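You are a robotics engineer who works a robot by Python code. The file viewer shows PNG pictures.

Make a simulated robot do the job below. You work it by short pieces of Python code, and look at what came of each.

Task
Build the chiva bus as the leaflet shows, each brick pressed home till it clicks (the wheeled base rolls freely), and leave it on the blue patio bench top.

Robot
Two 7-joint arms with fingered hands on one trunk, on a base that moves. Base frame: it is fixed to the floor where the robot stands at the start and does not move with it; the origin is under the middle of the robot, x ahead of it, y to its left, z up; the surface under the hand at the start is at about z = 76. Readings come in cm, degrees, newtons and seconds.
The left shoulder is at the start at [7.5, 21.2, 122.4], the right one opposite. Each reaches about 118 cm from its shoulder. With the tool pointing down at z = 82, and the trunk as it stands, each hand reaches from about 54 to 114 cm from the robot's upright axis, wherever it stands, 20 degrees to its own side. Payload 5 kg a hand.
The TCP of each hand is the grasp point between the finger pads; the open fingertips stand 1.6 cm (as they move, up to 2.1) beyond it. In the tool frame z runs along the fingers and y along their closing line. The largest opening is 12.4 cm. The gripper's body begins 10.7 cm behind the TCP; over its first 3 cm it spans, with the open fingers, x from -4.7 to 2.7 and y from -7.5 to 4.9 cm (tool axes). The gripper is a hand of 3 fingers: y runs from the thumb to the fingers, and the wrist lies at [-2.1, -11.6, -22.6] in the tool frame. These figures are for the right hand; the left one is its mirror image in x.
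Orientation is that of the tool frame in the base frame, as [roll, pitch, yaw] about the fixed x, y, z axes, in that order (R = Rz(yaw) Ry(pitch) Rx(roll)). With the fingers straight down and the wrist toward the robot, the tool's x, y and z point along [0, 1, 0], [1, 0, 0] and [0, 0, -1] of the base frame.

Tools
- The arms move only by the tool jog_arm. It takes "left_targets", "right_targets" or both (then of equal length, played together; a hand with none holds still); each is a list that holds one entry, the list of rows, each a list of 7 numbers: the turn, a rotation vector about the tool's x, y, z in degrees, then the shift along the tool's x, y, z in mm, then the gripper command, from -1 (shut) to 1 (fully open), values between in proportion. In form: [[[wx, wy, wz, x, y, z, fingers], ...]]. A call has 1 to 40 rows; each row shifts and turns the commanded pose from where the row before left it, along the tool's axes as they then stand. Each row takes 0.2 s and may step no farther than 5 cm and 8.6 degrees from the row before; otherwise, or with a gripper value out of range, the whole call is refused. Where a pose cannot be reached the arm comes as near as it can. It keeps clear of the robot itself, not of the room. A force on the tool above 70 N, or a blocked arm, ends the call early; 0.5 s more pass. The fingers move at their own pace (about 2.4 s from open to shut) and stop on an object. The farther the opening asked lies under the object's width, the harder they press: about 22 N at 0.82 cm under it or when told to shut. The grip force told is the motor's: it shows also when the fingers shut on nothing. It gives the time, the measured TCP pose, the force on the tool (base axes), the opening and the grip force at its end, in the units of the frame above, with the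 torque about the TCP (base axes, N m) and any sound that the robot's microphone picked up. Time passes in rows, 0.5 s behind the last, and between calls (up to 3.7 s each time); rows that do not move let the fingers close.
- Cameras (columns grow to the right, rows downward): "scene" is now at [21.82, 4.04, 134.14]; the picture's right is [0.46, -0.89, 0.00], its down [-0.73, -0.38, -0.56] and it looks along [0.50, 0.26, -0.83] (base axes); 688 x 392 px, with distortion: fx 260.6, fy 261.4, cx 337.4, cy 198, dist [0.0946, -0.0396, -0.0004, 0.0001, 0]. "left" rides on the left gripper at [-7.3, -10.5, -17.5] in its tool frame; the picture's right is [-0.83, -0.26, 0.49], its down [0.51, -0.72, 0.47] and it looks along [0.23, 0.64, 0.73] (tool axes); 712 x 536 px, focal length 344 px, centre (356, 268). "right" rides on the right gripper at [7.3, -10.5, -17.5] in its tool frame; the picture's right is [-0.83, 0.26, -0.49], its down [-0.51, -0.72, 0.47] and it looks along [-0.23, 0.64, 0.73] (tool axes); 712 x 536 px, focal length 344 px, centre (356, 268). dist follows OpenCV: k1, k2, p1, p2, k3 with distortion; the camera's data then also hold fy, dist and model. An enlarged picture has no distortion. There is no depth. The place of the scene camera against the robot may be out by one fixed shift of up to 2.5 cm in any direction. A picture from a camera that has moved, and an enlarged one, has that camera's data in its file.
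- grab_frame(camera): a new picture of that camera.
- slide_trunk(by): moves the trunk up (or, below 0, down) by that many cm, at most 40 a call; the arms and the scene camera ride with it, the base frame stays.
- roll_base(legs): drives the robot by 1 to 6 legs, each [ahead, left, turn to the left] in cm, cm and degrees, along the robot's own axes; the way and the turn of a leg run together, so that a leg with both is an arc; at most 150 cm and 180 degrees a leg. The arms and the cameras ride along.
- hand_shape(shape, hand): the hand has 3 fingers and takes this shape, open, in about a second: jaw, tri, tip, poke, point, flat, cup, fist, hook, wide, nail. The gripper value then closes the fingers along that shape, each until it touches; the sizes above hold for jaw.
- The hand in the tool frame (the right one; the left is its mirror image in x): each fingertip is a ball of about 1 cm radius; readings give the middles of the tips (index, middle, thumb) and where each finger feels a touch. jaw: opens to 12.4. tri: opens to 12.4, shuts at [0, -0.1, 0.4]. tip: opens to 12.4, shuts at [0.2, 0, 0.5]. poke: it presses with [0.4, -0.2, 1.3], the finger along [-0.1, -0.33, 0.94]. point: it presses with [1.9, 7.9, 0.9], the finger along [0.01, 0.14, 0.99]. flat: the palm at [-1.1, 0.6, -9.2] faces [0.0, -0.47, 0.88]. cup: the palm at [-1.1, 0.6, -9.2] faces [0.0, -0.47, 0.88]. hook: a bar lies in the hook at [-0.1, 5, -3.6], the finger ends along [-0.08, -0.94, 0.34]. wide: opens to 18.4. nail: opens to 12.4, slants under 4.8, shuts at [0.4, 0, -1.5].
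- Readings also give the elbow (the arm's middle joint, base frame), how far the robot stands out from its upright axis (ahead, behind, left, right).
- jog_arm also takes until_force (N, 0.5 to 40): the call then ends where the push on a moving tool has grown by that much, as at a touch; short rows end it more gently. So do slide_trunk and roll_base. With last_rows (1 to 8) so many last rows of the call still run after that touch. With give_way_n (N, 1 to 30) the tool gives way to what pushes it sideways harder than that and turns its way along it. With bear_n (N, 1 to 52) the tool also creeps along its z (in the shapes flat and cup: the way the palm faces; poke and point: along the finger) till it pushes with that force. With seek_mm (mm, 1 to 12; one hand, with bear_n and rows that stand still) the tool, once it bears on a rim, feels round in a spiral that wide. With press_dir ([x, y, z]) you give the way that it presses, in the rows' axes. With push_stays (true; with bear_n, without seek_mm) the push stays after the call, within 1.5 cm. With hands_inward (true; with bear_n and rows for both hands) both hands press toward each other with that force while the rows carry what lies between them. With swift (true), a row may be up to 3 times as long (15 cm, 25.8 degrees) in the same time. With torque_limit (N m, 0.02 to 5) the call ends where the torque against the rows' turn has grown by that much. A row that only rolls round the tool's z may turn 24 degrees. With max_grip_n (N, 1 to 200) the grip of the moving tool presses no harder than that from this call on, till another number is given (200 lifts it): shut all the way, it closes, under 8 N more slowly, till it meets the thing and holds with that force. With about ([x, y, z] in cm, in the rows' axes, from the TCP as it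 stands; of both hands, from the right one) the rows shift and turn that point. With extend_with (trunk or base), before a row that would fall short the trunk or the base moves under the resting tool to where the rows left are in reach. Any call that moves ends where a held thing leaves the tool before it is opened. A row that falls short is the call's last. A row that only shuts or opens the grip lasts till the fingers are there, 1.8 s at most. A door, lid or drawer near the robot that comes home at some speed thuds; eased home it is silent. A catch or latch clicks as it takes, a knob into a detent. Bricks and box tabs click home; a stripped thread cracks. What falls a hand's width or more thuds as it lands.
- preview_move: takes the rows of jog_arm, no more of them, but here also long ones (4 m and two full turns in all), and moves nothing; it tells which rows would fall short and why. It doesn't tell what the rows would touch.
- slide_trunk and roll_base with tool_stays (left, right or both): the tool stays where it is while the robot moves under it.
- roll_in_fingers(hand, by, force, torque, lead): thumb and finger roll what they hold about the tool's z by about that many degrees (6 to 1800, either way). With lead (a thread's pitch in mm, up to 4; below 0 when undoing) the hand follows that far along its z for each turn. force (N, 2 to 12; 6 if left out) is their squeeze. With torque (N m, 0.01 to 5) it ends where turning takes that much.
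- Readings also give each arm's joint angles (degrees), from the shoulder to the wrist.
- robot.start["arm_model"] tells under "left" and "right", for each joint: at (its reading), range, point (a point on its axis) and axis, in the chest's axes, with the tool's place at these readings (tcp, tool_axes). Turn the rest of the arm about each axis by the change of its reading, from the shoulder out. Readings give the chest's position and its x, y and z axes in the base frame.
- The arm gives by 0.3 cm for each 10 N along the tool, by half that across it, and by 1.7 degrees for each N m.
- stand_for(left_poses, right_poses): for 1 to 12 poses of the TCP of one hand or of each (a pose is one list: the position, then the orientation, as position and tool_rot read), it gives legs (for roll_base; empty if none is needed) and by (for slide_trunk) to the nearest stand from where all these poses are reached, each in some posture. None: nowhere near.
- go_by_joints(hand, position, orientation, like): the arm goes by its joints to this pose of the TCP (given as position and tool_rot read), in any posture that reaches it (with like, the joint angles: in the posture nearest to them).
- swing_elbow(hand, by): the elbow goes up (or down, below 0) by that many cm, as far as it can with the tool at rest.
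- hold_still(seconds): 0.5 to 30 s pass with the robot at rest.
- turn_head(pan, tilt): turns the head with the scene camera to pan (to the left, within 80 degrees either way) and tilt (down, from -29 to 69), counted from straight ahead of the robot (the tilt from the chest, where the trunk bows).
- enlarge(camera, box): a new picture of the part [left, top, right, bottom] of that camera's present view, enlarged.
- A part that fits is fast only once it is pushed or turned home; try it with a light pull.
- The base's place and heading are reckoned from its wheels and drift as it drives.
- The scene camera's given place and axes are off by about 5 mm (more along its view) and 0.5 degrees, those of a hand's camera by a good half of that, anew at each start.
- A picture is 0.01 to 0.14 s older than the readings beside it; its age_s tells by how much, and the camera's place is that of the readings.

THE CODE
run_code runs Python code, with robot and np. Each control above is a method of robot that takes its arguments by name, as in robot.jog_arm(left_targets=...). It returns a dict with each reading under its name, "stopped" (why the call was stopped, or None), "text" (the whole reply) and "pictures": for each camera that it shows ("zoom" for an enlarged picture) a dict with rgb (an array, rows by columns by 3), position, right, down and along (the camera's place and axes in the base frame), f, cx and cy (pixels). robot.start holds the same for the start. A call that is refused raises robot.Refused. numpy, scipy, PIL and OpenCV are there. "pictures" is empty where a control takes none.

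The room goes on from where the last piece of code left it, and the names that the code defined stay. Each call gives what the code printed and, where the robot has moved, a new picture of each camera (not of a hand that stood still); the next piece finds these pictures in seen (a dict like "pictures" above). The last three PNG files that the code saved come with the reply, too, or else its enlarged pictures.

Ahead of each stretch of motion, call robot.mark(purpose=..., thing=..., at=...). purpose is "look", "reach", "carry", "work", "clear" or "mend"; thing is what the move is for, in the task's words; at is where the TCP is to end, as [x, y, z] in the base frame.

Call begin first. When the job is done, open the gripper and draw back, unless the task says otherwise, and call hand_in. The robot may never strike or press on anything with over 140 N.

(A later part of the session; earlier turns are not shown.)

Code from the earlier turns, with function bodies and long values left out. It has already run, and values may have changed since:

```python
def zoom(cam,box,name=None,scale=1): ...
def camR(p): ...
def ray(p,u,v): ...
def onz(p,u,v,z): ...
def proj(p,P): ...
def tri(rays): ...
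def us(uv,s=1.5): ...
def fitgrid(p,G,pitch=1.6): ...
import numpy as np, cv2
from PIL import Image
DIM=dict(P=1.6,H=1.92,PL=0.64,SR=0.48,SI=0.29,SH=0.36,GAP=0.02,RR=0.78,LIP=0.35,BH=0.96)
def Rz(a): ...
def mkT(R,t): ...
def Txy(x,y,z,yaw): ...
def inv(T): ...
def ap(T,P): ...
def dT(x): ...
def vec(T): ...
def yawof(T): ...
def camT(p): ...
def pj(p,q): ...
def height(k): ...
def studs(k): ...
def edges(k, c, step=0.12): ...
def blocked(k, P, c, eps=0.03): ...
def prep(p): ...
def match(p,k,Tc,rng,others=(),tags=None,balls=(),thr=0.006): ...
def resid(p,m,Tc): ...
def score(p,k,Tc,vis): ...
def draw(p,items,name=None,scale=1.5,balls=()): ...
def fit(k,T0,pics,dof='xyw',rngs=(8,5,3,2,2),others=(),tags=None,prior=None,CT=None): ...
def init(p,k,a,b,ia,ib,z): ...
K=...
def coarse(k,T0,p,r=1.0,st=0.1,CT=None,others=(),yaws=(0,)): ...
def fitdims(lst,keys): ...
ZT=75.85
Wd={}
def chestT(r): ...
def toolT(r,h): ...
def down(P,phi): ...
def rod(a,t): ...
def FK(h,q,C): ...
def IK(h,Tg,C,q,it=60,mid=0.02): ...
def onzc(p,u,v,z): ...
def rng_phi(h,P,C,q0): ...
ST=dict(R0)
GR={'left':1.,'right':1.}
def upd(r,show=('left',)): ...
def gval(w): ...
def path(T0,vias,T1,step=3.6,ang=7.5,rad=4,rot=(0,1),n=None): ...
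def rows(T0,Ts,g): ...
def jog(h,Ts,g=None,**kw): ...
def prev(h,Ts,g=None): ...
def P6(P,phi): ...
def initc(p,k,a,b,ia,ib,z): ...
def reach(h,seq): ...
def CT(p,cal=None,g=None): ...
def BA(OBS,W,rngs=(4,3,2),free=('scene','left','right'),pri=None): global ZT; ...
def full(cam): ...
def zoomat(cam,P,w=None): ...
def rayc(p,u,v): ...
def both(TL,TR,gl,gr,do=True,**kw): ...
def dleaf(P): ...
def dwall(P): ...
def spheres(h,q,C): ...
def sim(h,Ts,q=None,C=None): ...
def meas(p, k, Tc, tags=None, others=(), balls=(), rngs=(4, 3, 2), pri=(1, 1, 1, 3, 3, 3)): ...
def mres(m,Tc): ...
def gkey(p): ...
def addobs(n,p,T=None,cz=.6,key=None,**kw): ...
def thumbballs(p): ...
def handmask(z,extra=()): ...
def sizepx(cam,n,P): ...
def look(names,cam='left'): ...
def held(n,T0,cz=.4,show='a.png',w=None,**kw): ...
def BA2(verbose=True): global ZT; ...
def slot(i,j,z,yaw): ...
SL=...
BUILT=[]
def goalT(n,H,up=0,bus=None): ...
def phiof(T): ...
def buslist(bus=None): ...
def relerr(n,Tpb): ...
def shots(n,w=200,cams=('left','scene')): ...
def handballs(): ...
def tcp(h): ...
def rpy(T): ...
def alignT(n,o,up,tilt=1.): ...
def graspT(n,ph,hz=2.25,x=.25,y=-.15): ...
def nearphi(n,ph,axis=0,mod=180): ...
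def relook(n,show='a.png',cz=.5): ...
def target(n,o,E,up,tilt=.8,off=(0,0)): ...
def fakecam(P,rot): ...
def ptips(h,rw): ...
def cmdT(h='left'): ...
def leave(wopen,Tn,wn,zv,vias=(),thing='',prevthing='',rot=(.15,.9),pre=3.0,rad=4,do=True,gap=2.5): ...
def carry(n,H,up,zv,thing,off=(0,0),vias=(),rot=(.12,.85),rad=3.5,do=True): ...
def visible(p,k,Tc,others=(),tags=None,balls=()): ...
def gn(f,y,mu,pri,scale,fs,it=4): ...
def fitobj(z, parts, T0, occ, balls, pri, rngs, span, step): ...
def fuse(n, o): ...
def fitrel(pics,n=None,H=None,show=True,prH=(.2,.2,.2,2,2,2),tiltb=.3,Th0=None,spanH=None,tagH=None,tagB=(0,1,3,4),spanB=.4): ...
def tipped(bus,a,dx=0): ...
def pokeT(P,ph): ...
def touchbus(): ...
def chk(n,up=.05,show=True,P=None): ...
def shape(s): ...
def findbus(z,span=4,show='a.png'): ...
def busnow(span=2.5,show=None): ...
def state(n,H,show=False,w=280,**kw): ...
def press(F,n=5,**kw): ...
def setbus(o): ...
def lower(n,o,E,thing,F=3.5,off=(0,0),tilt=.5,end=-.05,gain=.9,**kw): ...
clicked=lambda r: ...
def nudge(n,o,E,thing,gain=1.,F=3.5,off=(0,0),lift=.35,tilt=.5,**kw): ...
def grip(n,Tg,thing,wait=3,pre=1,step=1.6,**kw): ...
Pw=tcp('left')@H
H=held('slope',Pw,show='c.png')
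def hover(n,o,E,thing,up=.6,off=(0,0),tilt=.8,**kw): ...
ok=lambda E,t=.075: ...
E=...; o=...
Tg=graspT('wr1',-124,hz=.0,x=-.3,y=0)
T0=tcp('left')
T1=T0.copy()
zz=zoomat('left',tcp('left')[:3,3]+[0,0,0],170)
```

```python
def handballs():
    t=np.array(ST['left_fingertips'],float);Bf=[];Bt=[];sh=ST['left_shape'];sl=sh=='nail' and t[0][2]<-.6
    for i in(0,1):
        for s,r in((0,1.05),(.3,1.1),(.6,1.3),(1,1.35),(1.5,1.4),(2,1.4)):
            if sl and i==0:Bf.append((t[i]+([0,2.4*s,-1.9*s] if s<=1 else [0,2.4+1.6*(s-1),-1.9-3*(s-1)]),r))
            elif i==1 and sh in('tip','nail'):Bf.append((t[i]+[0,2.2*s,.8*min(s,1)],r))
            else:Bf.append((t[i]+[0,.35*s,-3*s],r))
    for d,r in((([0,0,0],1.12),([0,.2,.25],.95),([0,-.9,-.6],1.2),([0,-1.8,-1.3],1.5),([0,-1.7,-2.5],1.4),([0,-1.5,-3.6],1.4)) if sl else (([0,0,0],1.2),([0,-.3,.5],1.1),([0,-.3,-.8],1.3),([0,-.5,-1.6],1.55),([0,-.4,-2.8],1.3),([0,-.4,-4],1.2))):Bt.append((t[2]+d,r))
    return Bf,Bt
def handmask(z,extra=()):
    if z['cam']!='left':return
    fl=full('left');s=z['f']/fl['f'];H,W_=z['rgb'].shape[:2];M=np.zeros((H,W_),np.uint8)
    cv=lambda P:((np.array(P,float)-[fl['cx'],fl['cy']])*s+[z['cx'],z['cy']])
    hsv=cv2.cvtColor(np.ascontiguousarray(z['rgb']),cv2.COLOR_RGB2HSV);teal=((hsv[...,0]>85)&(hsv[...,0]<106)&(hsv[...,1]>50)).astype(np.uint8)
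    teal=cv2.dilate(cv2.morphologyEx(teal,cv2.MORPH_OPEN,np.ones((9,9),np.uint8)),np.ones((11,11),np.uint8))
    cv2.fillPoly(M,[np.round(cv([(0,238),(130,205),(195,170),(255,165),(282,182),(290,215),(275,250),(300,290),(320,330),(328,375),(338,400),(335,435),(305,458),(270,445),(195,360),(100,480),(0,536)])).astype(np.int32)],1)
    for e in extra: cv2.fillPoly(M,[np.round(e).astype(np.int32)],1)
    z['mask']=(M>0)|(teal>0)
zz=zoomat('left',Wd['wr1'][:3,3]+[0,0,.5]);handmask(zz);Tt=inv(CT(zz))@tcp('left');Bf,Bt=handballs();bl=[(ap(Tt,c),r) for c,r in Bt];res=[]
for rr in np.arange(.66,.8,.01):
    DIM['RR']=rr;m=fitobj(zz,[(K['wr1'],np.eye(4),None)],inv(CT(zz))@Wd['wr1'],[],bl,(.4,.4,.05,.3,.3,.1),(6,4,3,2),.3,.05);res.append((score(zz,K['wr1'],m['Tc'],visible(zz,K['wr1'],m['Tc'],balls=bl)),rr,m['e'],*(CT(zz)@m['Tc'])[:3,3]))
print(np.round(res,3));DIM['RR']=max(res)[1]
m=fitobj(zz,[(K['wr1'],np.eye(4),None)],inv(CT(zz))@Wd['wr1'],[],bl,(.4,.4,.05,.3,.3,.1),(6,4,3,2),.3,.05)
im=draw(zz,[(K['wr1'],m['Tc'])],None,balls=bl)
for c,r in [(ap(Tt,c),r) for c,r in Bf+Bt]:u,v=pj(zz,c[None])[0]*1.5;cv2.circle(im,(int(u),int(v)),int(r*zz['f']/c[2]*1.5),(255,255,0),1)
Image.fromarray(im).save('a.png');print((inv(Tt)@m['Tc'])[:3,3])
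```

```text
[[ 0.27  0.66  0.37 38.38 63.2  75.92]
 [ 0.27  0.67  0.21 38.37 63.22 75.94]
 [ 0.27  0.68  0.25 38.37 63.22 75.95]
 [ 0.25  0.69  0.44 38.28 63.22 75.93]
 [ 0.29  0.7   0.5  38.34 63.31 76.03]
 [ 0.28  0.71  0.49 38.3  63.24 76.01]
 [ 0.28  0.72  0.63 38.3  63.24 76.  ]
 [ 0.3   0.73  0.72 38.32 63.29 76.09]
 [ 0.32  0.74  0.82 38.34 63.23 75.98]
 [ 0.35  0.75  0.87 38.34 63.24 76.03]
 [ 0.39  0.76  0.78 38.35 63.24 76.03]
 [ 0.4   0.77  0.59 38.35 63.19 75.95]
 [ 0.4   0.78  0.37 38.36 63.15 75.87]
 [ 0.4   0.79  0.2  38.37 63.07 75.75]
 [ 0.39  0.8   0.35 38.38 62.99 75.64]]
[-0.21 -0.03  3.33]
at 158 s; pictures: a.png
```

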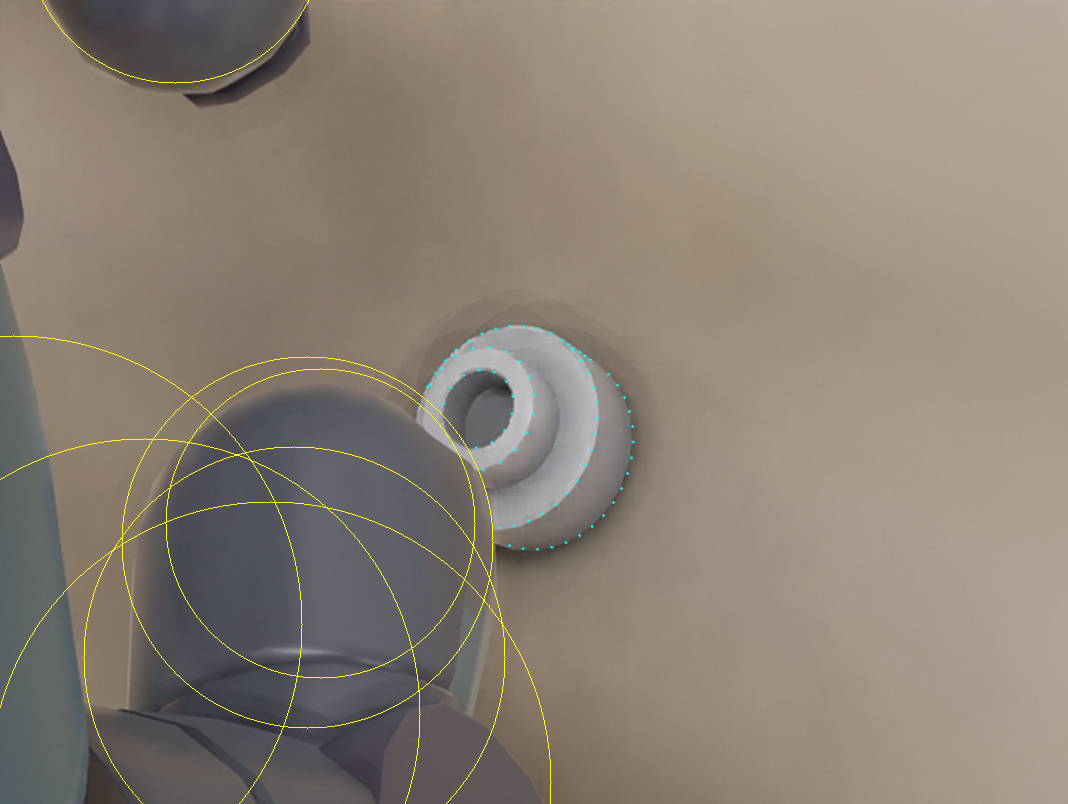

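```python
DIM['RR']=.785
def partintool(n,T0w,pri=(.4,.4,.08,.4,.4,.1),span=.3,show='a.png',w=None,tags=None):
    zz=zoomat('left',T0w[:3,3]+[0,0,height(K[n])*.7],w);handmask(zz);Tt=inv(CT(zz))@tcp('left');Bf,Bt=handballs();bl=[(ap(Tt,c),r*.95) for c,r in Bt]
    m=fitobj(zz,[(K[n],np.eye(4),tags)],inv(CT(zz))@T0w,[],bl,pri,(6,4,3,2),span,span/7);H=inv(Tt)@m['Tc']
    print(n,'N',m['N'],'e',round(m['e'],2),'world',rpy(CT(zz)@m['Tc']),'in tool',H[:3,3])
    if show:draw(zz,[(K[n],m['Tc'])],show,balls=bl)
    return H
H=partintool('wr1',Wd['wr1'],show=None);Wd['wr1']=tcp('left')@H
T0=tcp('left');Ta=T0@Txy(H[0,3]+.46,H[1,3]+.05,2.3,0);Tb_=Ta@Txy(0,0,1.8,0)
robot.mark(purpose='reach',thing='white round plate',at=list(Tb_[:3,3]+[0,0,.4]))
r=jog('left',path(T0,[],Ta,n=4)+[Ta@Txy(0,0,d,0) for d in np.arange(.3,1.9,.25)],until_force=2)
H=partintool('wr1',Wd['wr1'])
```

```text
wr1 N 80 e 0.33 world [38.36 63.08 75.77 -0.33  0.82 60.39] in tool [-0.14  0.06  3.52]
t 161.3 stopped stopped in row 11 (left hand): the force on the tool changed by as much as was asked; the commanded pose now lies on the row's line, as far along as the tool got ["left joints allow a turn about the tool's z of: [130.0, -60.0]", 'stops so far: 1', "stopped in row 11 (left hand): the force on the tool changed by as much as was asked; the commanded pose now lies on the row's line, as far along as the tool got"]
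   left [38.71, 62.79, 75.56] [179.8, -0.1, -34.0] F [-0.4, -0.1, 2.9] M [-0.02, 0.07, -0.04] w 2.56 g 0.0 [[-0.46, 2.19, -1.49], [1.29, -0.46, -5.62], [-0.37, -2.4, -1.71]] [81.4, 82.2, -84.6, 122.9, 108.3, -65.2, -96.1] [('left_touch', [[-1.03, 1.72, -0.51], None, None])]
wr1 N 78 e 0.32 world [38.19 63.04 75.72 -0.36  0.36 60.4 ] in tool [-0.54 -0.15 -0.19]
at 161 s; pictures: scene, left, a.png
```

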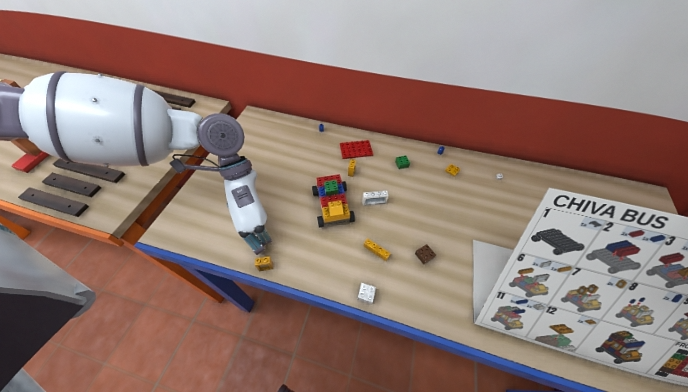

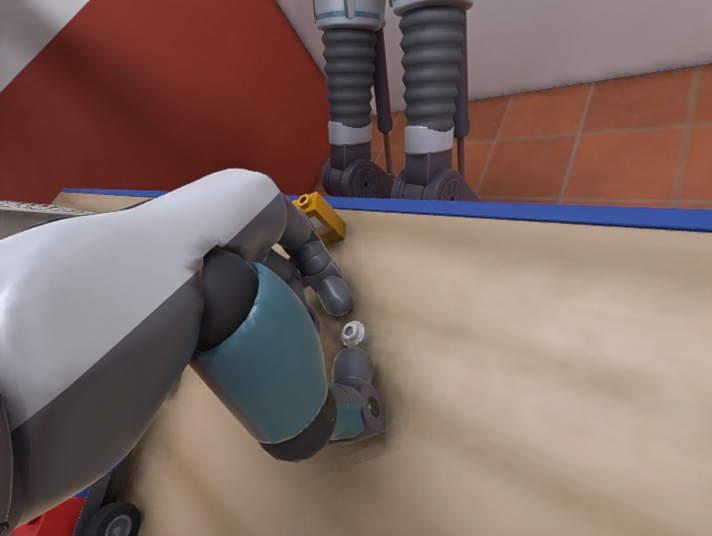

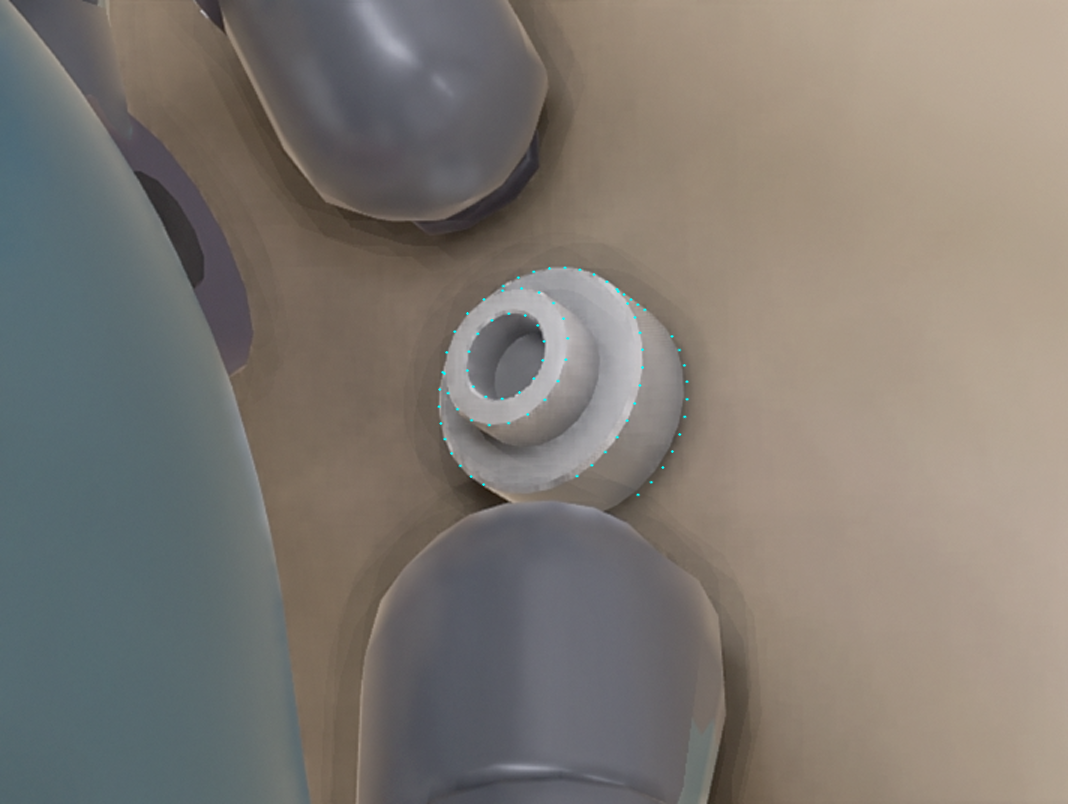

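```python
zz=zoomat('left',Wd['ywin1'][:3,3]+[0,0,2.5]);handmask(zz);Tt=inv(CT(zz))@tcp('left');Bf,Bt=handballs();bl=[(ap(Tt,c),r) for c,r in Bf+Bt]
m=fitobj(zz,[(K['ywin1'],np.eye(4),None)],inv(CT(zz))@Wd['ywin1'],[],bl,(.5,.5,.5,.3,.3,1),(6,4,3,2),.4,.05);print(m['N'],m['e'],rpy(CT(zz)@m['Tc']));draw(zz,[(K['ywin1'],m['Tc'])],'b.png',balls=bl)
zb_=zoomat('left',ap(Wd['bus'],[-2,-2,2]),260);handmask(zb_);o_=fitrel([zb_],show=False)
zz=zoomat('left',Wd['wr1'][:3,3]+[0,0,.5]);handmask(zz);bl=[(ap(Tt,c),r*.95) for c,r in Bt];res=[]
T0w=tcp('left')@H;C=CT(zz)[:3,3];T0w[:3,3]=C+(T0w[:3,3]-C)*(76.0-C[2])/(T0w[2,3]-C[2]);T0w=Txy(*T0w[:3,3],0)
for rr in(.76,.77,.78,.785):
  for pl in(.6,.64,.68):
    DIM['RR']=rr;DIM['PL']=pl;m=fitobj(zz,[(K['wr1'],np.eye(4),None)],inv(CT(zz))@T0w,[],bl,(1,1,1,.2,.2,.1),(4,3,2),.1,.025);res.append((rr,pl,m['e'],*(CT(zz)@m['Tc'])[:3,3]))
print(np.round(res,3));DIM['PL']=.64;DIM['RR']=.775;print(rpy(tcp('left')))
```

```text
138 0.2665316228034052 [ 33.08  55.57  75.76  -0.06   0.04 -53.52]
left: bus N48 e0.16 [  55.19   49.99   78.02   -0.09   -0.07 -141.1 ]
[[ 0.76  0.6   0.66 38.17 63.23 76.02]
 [ 0.76  0.64  0.64 38.18 63.37 76.16]
 [ 0.76  0.68  0.57 38.19 63.44 76.21]
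 [ 0.77  0.6   0.56 38.18 63.16 75.93]
 [ 0.77  0.64  0.57 38.19 63.28 76.04]
 [ 0.77  0.68  0.55 38.19 63.23 75.93]
 [ 0.78  0.6   0.43 38.19 63.05 75.79]
 [ 0.78  0.64  0.38 38.19 63.14 75.85]
 [ 0.78  0.68  0.43 38.19 63.1  75.77]
 [ 0.79  0.6   0.36 38.19 63.   75.72]
 [ 0.79  0.64  0.29 38.19 63.08 75.77]
 [ 0.79  0.68  0.29 38.19 63.04 75.69]]
[ 38.56  62.61  75.53 179.92  -0.06 -33.82]
at 161 s; pictures: b.png
```

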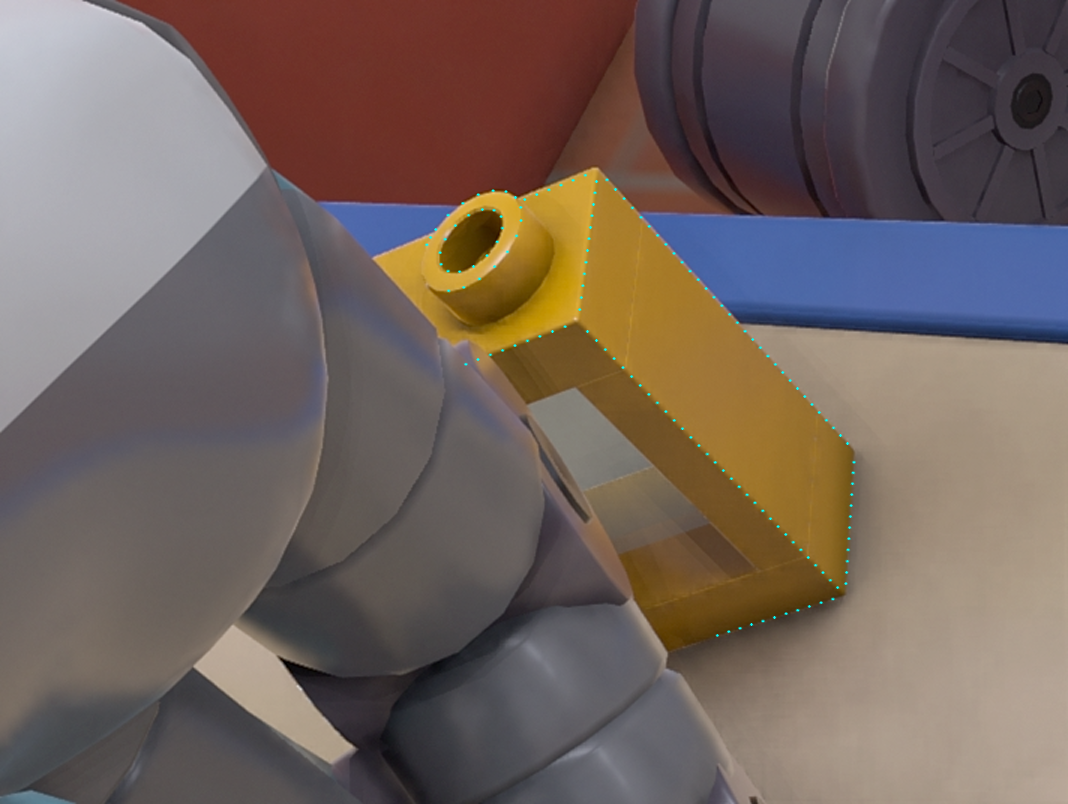

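```python
DIM['RR']=.785;Wd['wr1']=Txy(38.19,63.08,75.77,0)
T0=tcp('left');T1=T0@Txy(-.06,-.03,-.24,0)
robot.mark(purpose='reach',thing='white round plate',at=list(T1[:3,3]))
r=jog('left',[T1]*5,[GR['left']]*2+[-1]*3,max_grip_n=6)
H=partintool('wr1',Wd['wr1'],pri=(.4,.4,.3,4,4,.1))
```

```text
t 163.9 stopped None ["left joints allow a turn about the tool's z of: [130.0, -60.0]", 'stops so far: 1']
   left [38.48, 62.92, 75.71] [179.9, -0.1, -34.0] F [-0.1, 0.0, 3.3] M [0.01, 0.0, -0.01] w 0.71 g 5.9 [[-0.62, 1.15, -1.42], [1.35, -0.56, -6.8], [-0.34, -1.72, -1.64]] [81.5, 82.5, -84.5, 123.1, 108.3, -65.4, -96.1] [('left_touch', [[-0.59, 0.47, -0.84], None, [-0.48, -1.1, -0.73]])]
wr1 N 48 e 0.25 world [38.31 63.18 75.79  0.75  0.14  0.  ] in tool [-0.5  -0.26  0.09]
at 164 s; pictures: scene, left, a.png
```

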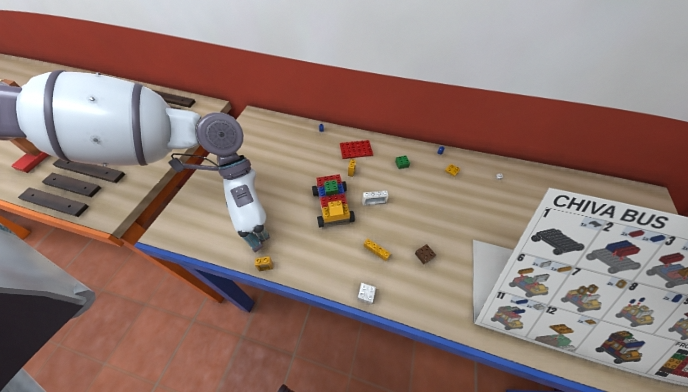

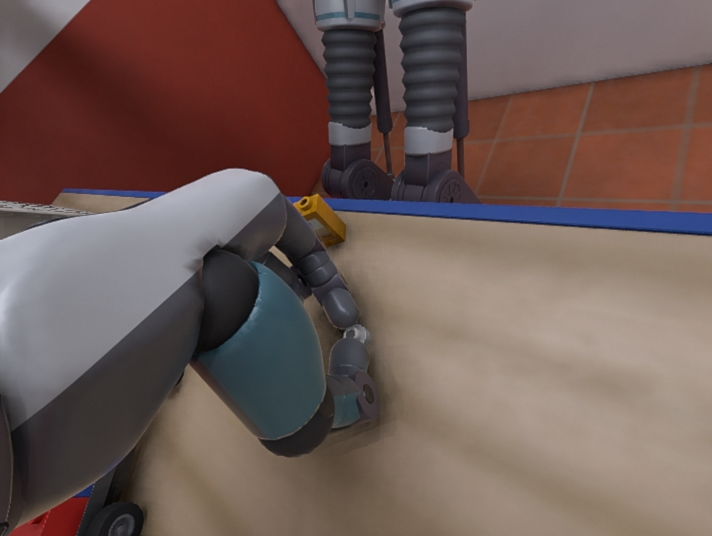

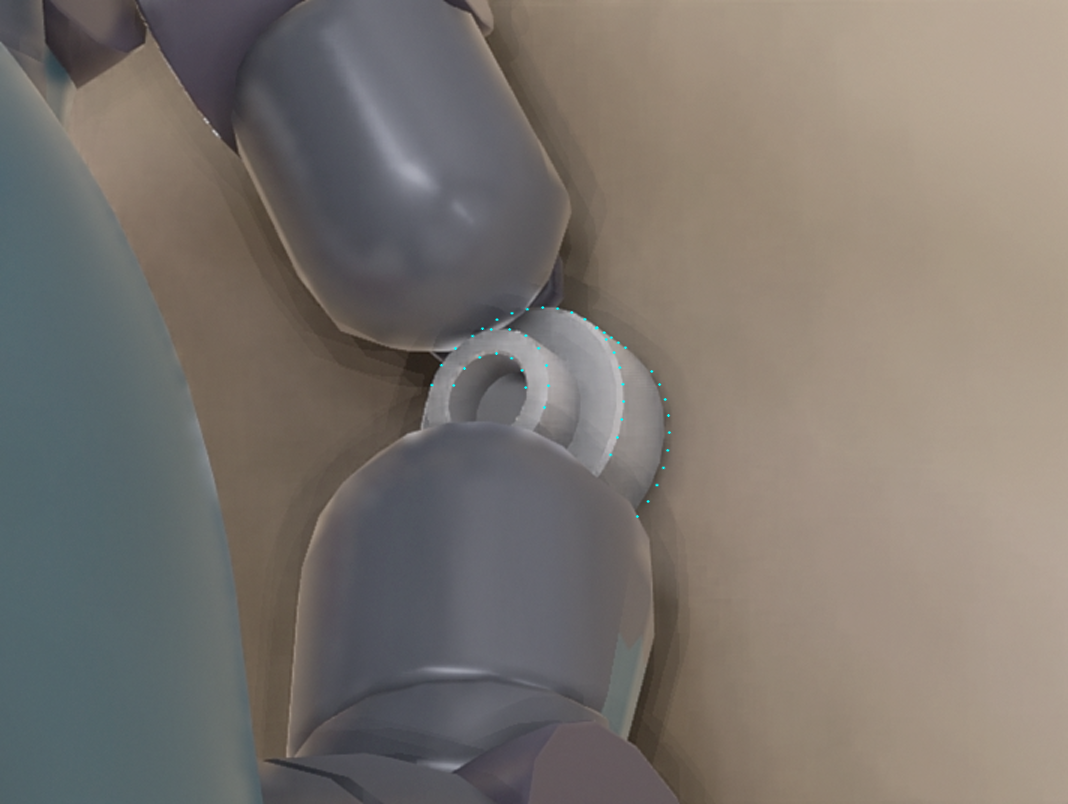

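```python
import inspect
z=zoomat('left',Wd['wr1'][:3,3]+[0,0,.5],160);Image.fromarray(z['rgb']).save('a.png')
z=zoomat('scene',Wd['wr1'][:3,3]+[0,0,.5],80);Image.fromarray(z['rgb']).save('b.png')
Image.fromarray(robot.grab_frame(camera='scene')['pictures']['scene']['rgb']).resize((1376,784),Image.LANCZOS).save('c.png')
```

```text
at 164 s; pictures: a.png, b.png, c.png
```

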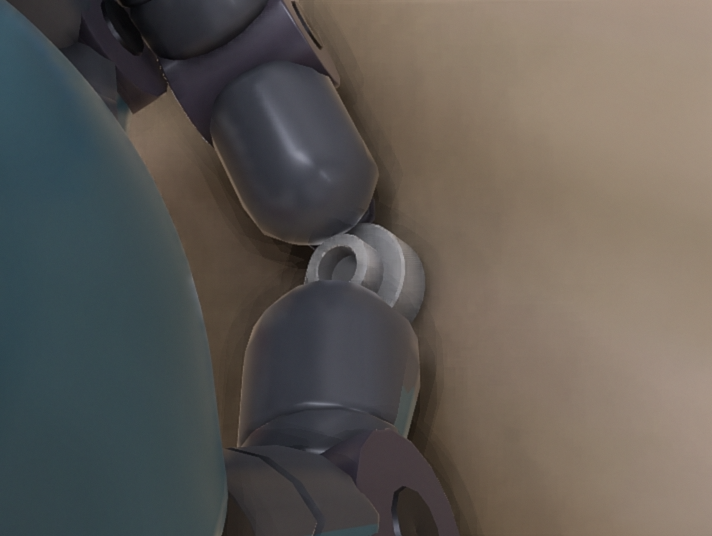

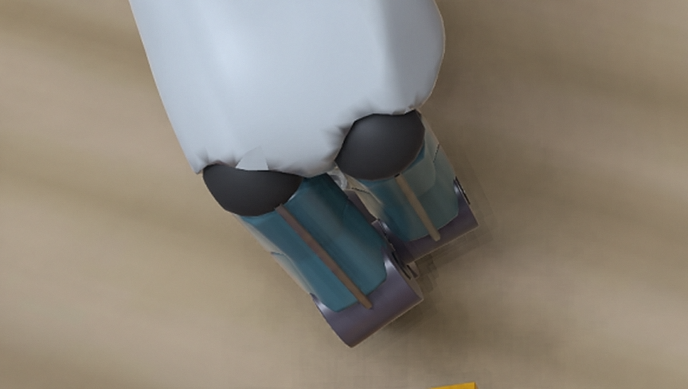

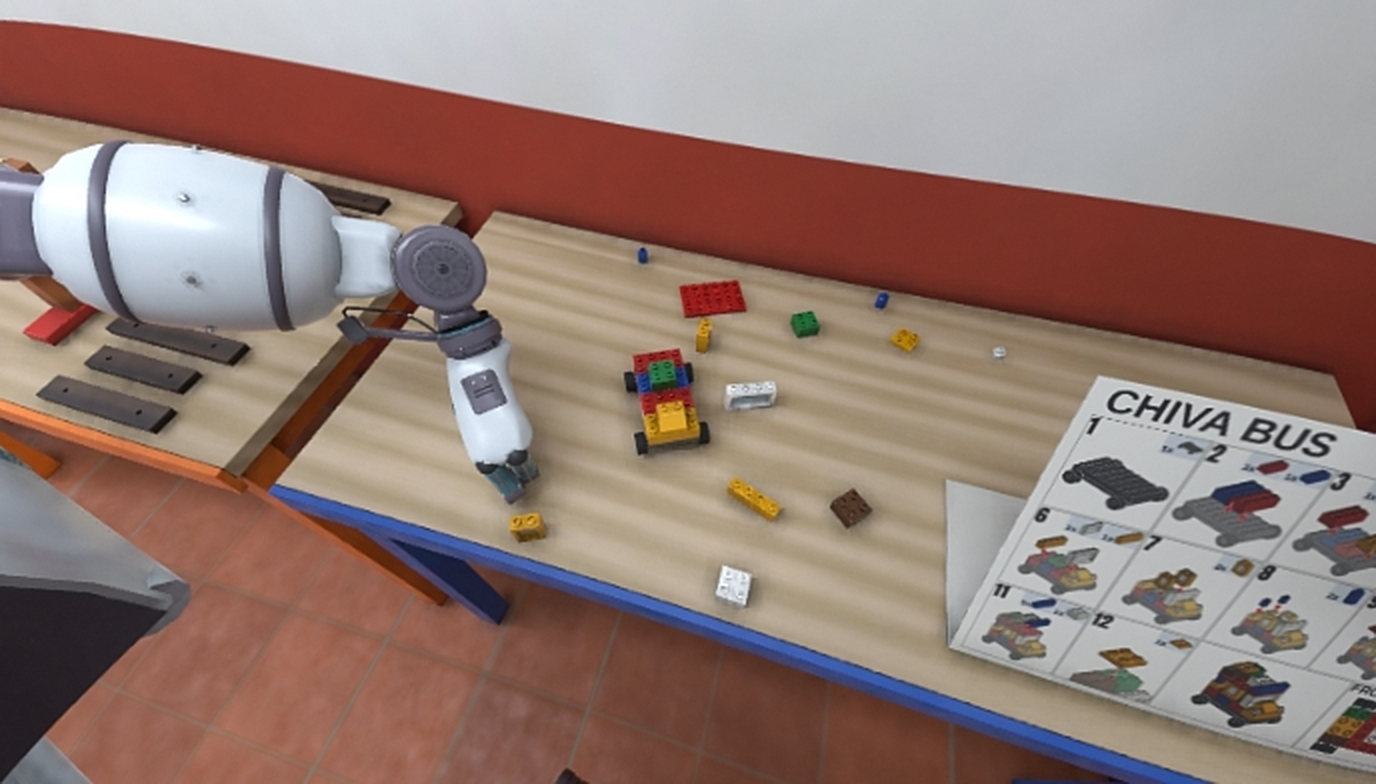

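```python
print(robot.start.keys())
T0=tcp('left');print(T0[:3,3],phiof(T0))
robot.mark(purpose='carry',thing='white round plate',at=[float(a) for a in T0[:3,3]+[0,0,4]])
r=upd(robot.jog_arm(left_targets=[[[0,0,0,0,0,-d,-1] for d in (4,8,8,10,10)]]))
z=zoomat('left',(tcp('left')@H)[:3,3]+[0,0,.5],160);Image.fromarray(z['rgb']).save('b.png')
H1=partintool('wr1',tcp('left')@H,pri=(.3,.3,.3,6,6,.1),w=160)
print(H1)
```

```text
dict_keys(['stopped', 'text', 'time', 'left_position', 'left_tool_rot', 'left_force', 'left_torque', 'left_gripper_width', 'left_grip_force', 'left_shape', 'left_fingertips', 'left_joint angles', 'left_elbow', 'right_position', 'right_tool_rot', 'right_force', 'right_torque', 'right_gripper_width', 'right_grip_force', 'right_shape', 'right_fingertips', 'right_joint angles', 'right_elbow', 'trunk travel left (down, up)', 'robot x, y, heading', 'stands out', 'chest position', 'chest axes', 'head pan, tilt', 'pictures', 'arm_model'])
[38.58 62.69 75.88] -123.81359854145374
t 165.3 stopped None ["left joints allow a turn about the tool's z of: [130.0, -70.0]", 'stops so far: 1']
   left [38.57, 62.86, 79.73] [179.9, -0.2, -34.0] F [0.0, 0.5, 0.4] M [-0.04, -0.03, -0.03] w 0.64 g 5.9 [[-0.62, 1.15, -1.42], [1.28, -0.43, -6.98], [-0.34, -1.72, -1.64]] [83.1, 84.5, -81.6, 125.8, 110.5, -68.4, -94.2] [('left_touch', [[-0.48, 0.52, -0.58], None, [-0.5, -0.89, -0.65]])]
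wr1 N 52 e 0.31 world [38.34 62.96 79.31  0.58 -1.96  0.01] in tool [-0.39 -0.01  0.46]
[[ 0.83 -0.56 -0.02 -0.39]
 [-0.56 -0.83  0.03 -0.01]
 [-0.03 -0.01 -1.    0.46]
 [ 0.    0.    0.    1.  ]]
at 165 s; pictures: scene, left, b.png, a.png
```

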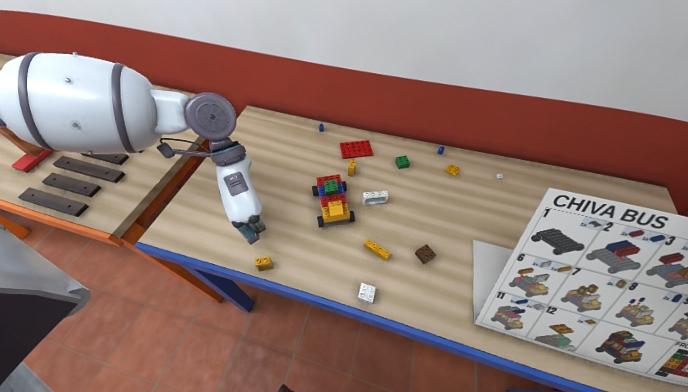

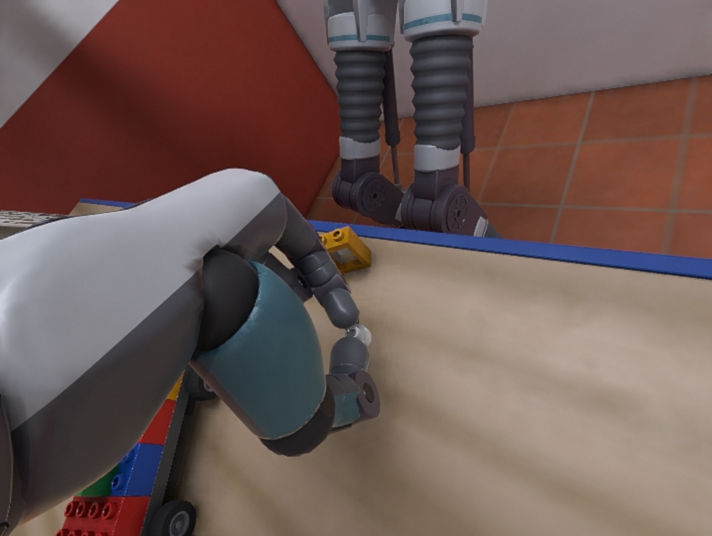

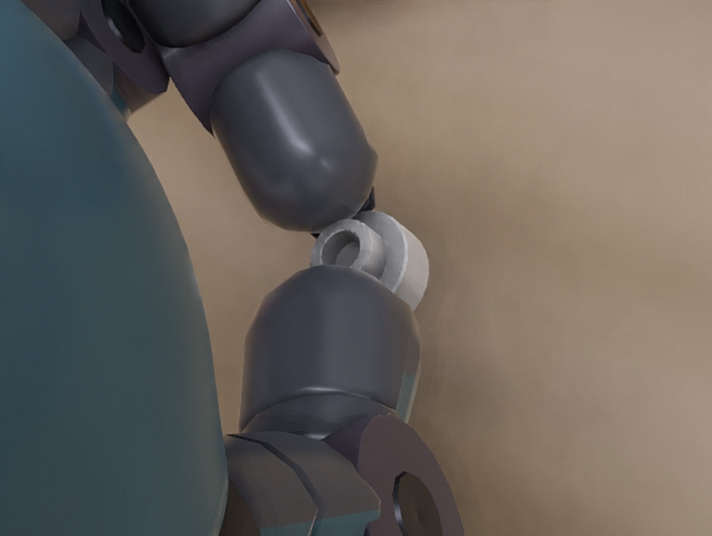

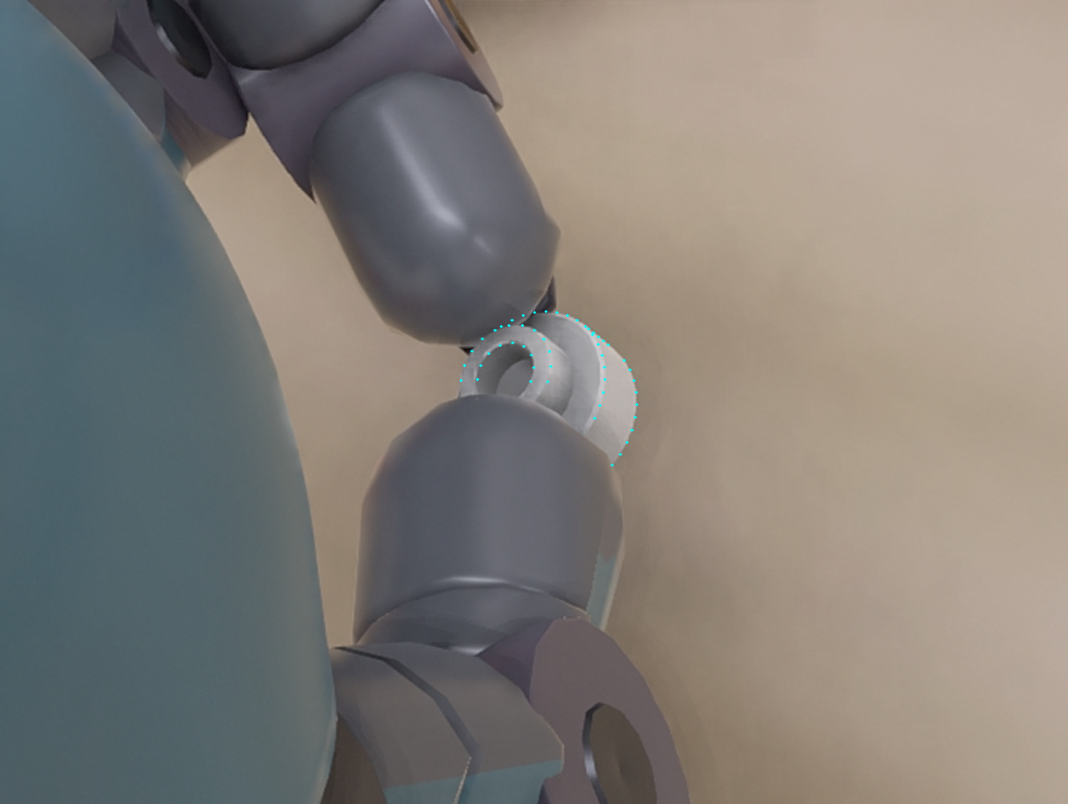

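```python
def roundH(n,P,ph):
    # H for a round part at tool position P, so that goalT has tool heading ph
    G=Wd['bus']@SL[n];R=down([0,0,0],ph)[:3,:3].T@G[:3,:3];return mkT(R,P)
print(rpy(Wd['bus']))
H=roundH('wr1',[-.47,-.13,.26],yawof(Wd['bus'])+20)
r=carry('wr1',H,1.2,84.5,'white round plate')
o,E=state('wr1',H,True,w=220,prH=(.2,.2,.2,3,3,.1))
```

```text
[  54.89   50.38   78.13    0.      0.   -141.22]
  cmd-meas [-0.11  0.07 -0.05] [-0.02 -0.21  0.23] 6
left leaf (31.2, 'hand', 7) wall (22.5, 'fore', 7) err 0.0 q [ 88.  63. -76. 119. 107. -71. -74.] elbow [ 29.51  91.37 110.44]
phi -121.21755515122634 9
t 167.8 stopped None ["left joints allow a turn about the tool's z of: [140.0, -100.0]", 'stops so far: 1']
   left [49.27, 48.57, 82.26] [179.9, 0.3, -31.1] F [-0.2, 0.6, -0.3] M [0.02, -0.03, -0.02] w 0.64 g 5.6 [[-0.62, 1.15, -1.42], [1.28, -0.43, -6.98], [-0.34, -1.72, -1.64]] [89.7, 63.4, -79.4, 119.3, 107.4, -70.0, -74.1] [('left_touch', [[-0.45, 0.52, -0.53], None, [-0.52, -0.99, -0.62]])]
  elbow [30.02, 91.51, 111.19] err [-0.02  0.06 -0.07]
left: bus N133 e0.18 [  54.99   50.36   78.32   -0.58    0.37 -140.91] | part N45 e0.22 off [-0.05 -0.26  1.    0.42  2.48 -0.2 ] in tool [-0.49 -0.19  0.21]
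scene: bus N183 e0.30 [  54.73   50.23   78.39   -0.31    0.01 -140.91] | part N38 e0.22 off [-0.38 -0.36  0.91 -0.2   4.5  -0.19] in tool [-0.64 -0.33  0.21]
fused [-0.14 -0.38  1.23 -0.14  3.17 -0.13] sd [0.01 0.02 0.02 0.35 0.4  0.26] chi2 13.6
at 168 s; pictures: scene, left, a.png, b.png
```

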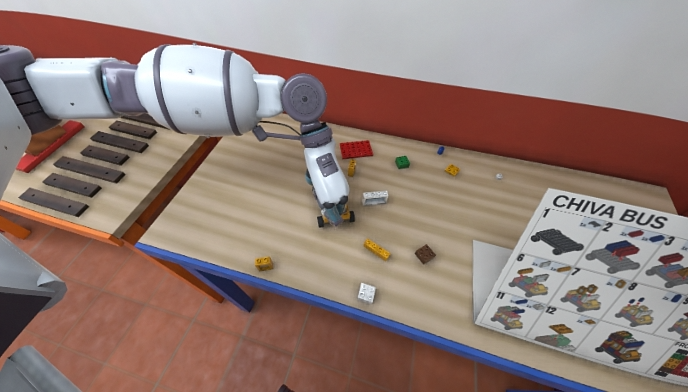

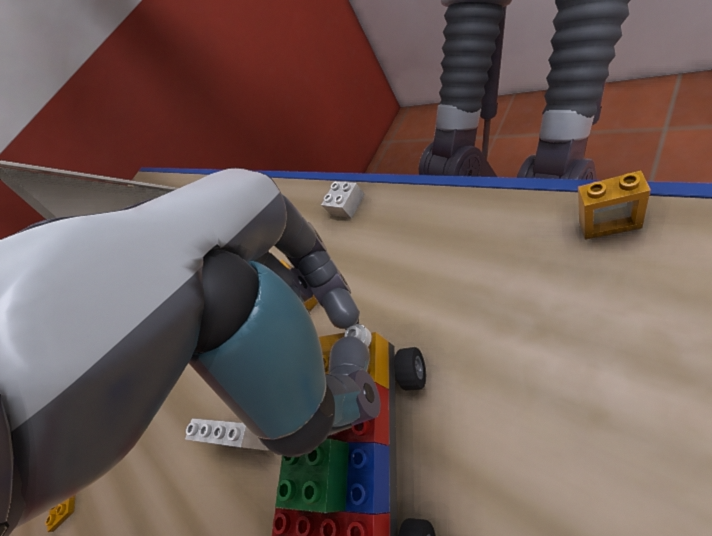

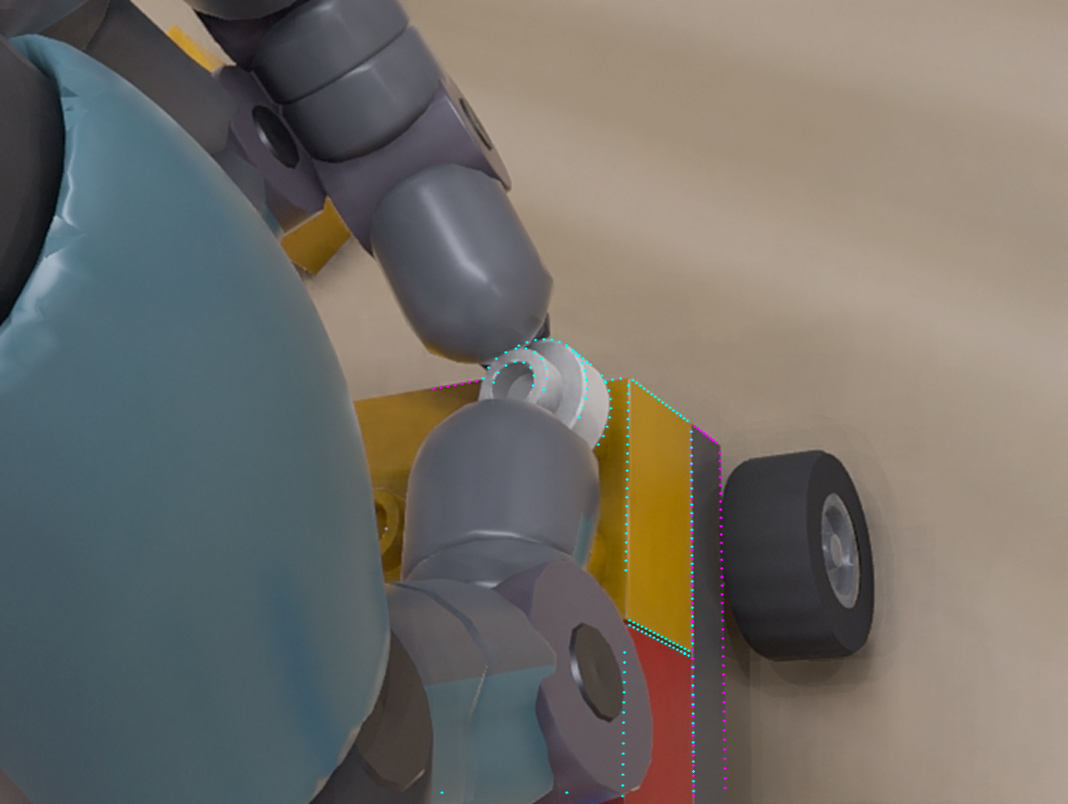

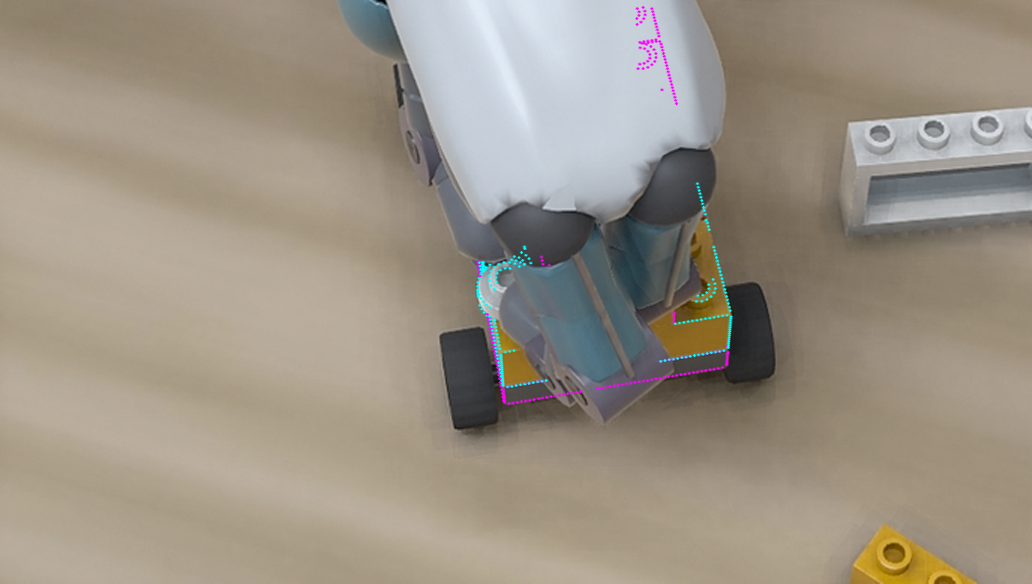

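```python
o,E=state('wr1',o[0]['H'],False,w=300,prH=(.2,.2,.2,3,3,.1))
o,E=hover('wr1',o,E,'white round plate',up=.62,tilt=.6,show=True,w=300,prH=(.2,.2,.2,3,3,.1))
```

```text
left: bus N267 e0.30 [  54.99   50.34   78.32   -0.23    0.16 -140.98] | part N46 e0.29 off [-0.06 -0.27  1.04 -0.35  2.87 -0.12] in tool [-0.51 -0.22  0.17]
scene: bus N182 e0.31 [  54.73   50.24   78.38   -0.32    0.01 -140.91] | part N39 e0.23 off [-0.37 -0.36  0.93 -0.15  4.59 -0.19] in tool [-0.65 -0.32  0.19]
fused [-0.14 -0.38  1.23 -0.54  3.51 -0.08] sd [0.02 0.02 0.02 0.42 0.49 0.26] chi2 8.6
t 168.9 stopped None ["left joints allow a turn about the tool's z of: [140.0, -110.0]", 'stops so far: 1']
   left [49.42, 48.0, 81.83] [177.9, 0.5, -31.2] F [0.0, 0.2, 0.0] M [-0.01, 0.02, 0.01] w 0.62 g 6.2 [[-0.62, 1.15, -1.44], [1.27, -0.28, -7.08], [-0.32, -1.76, -1.6]] [88.8, 62.8, -79.0, 117.9, 109.2, -69.8, -75.5] [('left_touch', [[-0.49, 0.49, -0.58], None, [-0.4, -1.1, -0.67]])]
left: bus N258 e0.38 [  55.05   50.38   78.23   -0.44    0.13 -140.98] | part N44 e0.19 off [-0.04  0.03  0.78  1.34 -3.96 -0.09] in tool [-0.58 -0.38  0.  ]
scene: bus N189 e0.33 [  54.74   50.25   78.39   -0.29    0.01 -140.86] | part N37 e0.41 off [-0.23  0.05  0.52  0.67 -9.96 -0.28] in tool [-0.69 -0.28  0.12]
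fused [-0.05  0.03  0.83  1.31 -4.93 -0.06] sd [0.02 0.02 0.02 0.45 0.47 0.26] chi2 44.6
at 169 s; pictures: scene, left, a.png, b.png
```

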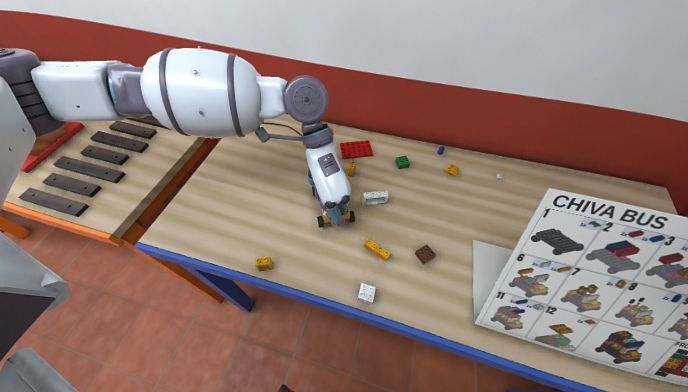

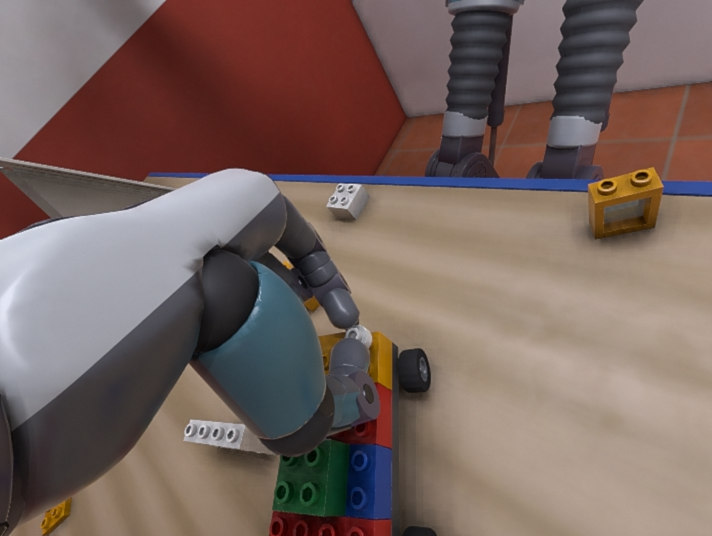

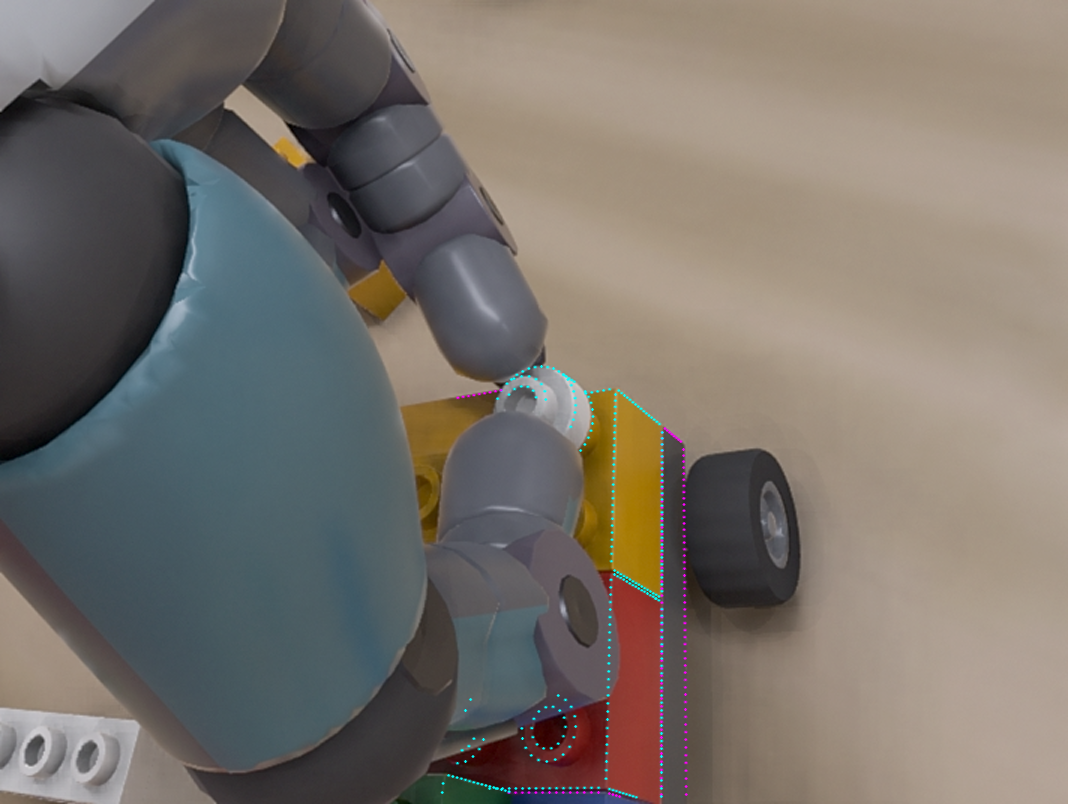

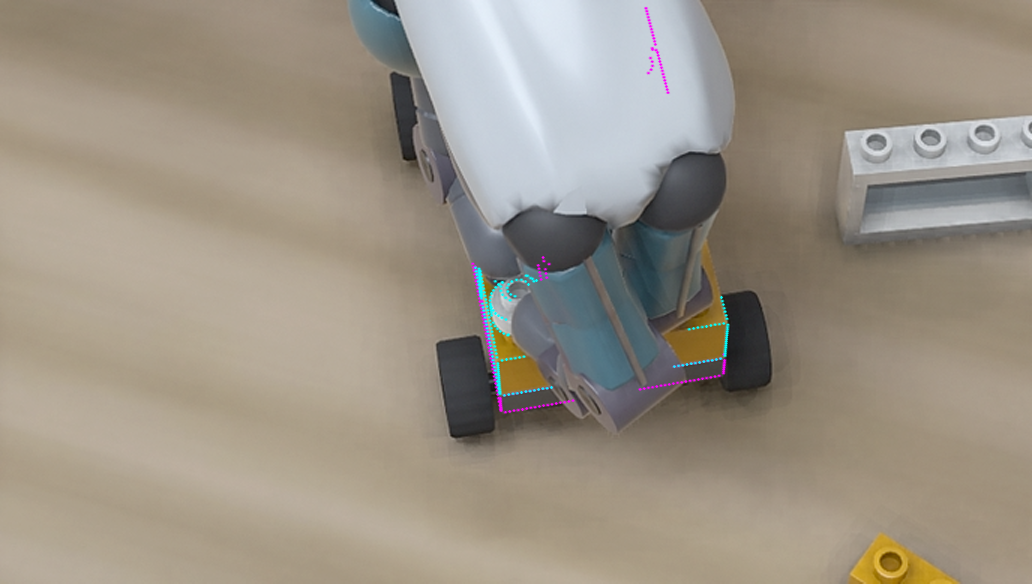

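```python
H1=partintool('wr1',tcp('left')@o[0]['H'],pri=(.3,.3,.3,10,10,.1),w=120,span=.1)
print(relerr('wr1',inv(o[0]['bus'])@tcp('left')@H1))
z=zoomat('scene',(tcp('left')@H1)[:3,3],60);Image.fromarray(z['rgb']).save('b.png')
z=zoomat('left',(tcp('left')@H1)[:3,3],80);Image.fromarray(z['rgb']).save('c.png')
```

```text
wr1 N 55 e 0.33 world [  49.25   48.38   81.52    2.31   -4.38 -141.1 ] in tool [-0.41 -0.12  0.39]
[ 0.15  0.29  0.43  2.55 -4.54 -0.01]
at 169 s; pictures: a.png, b.png, c.png
```

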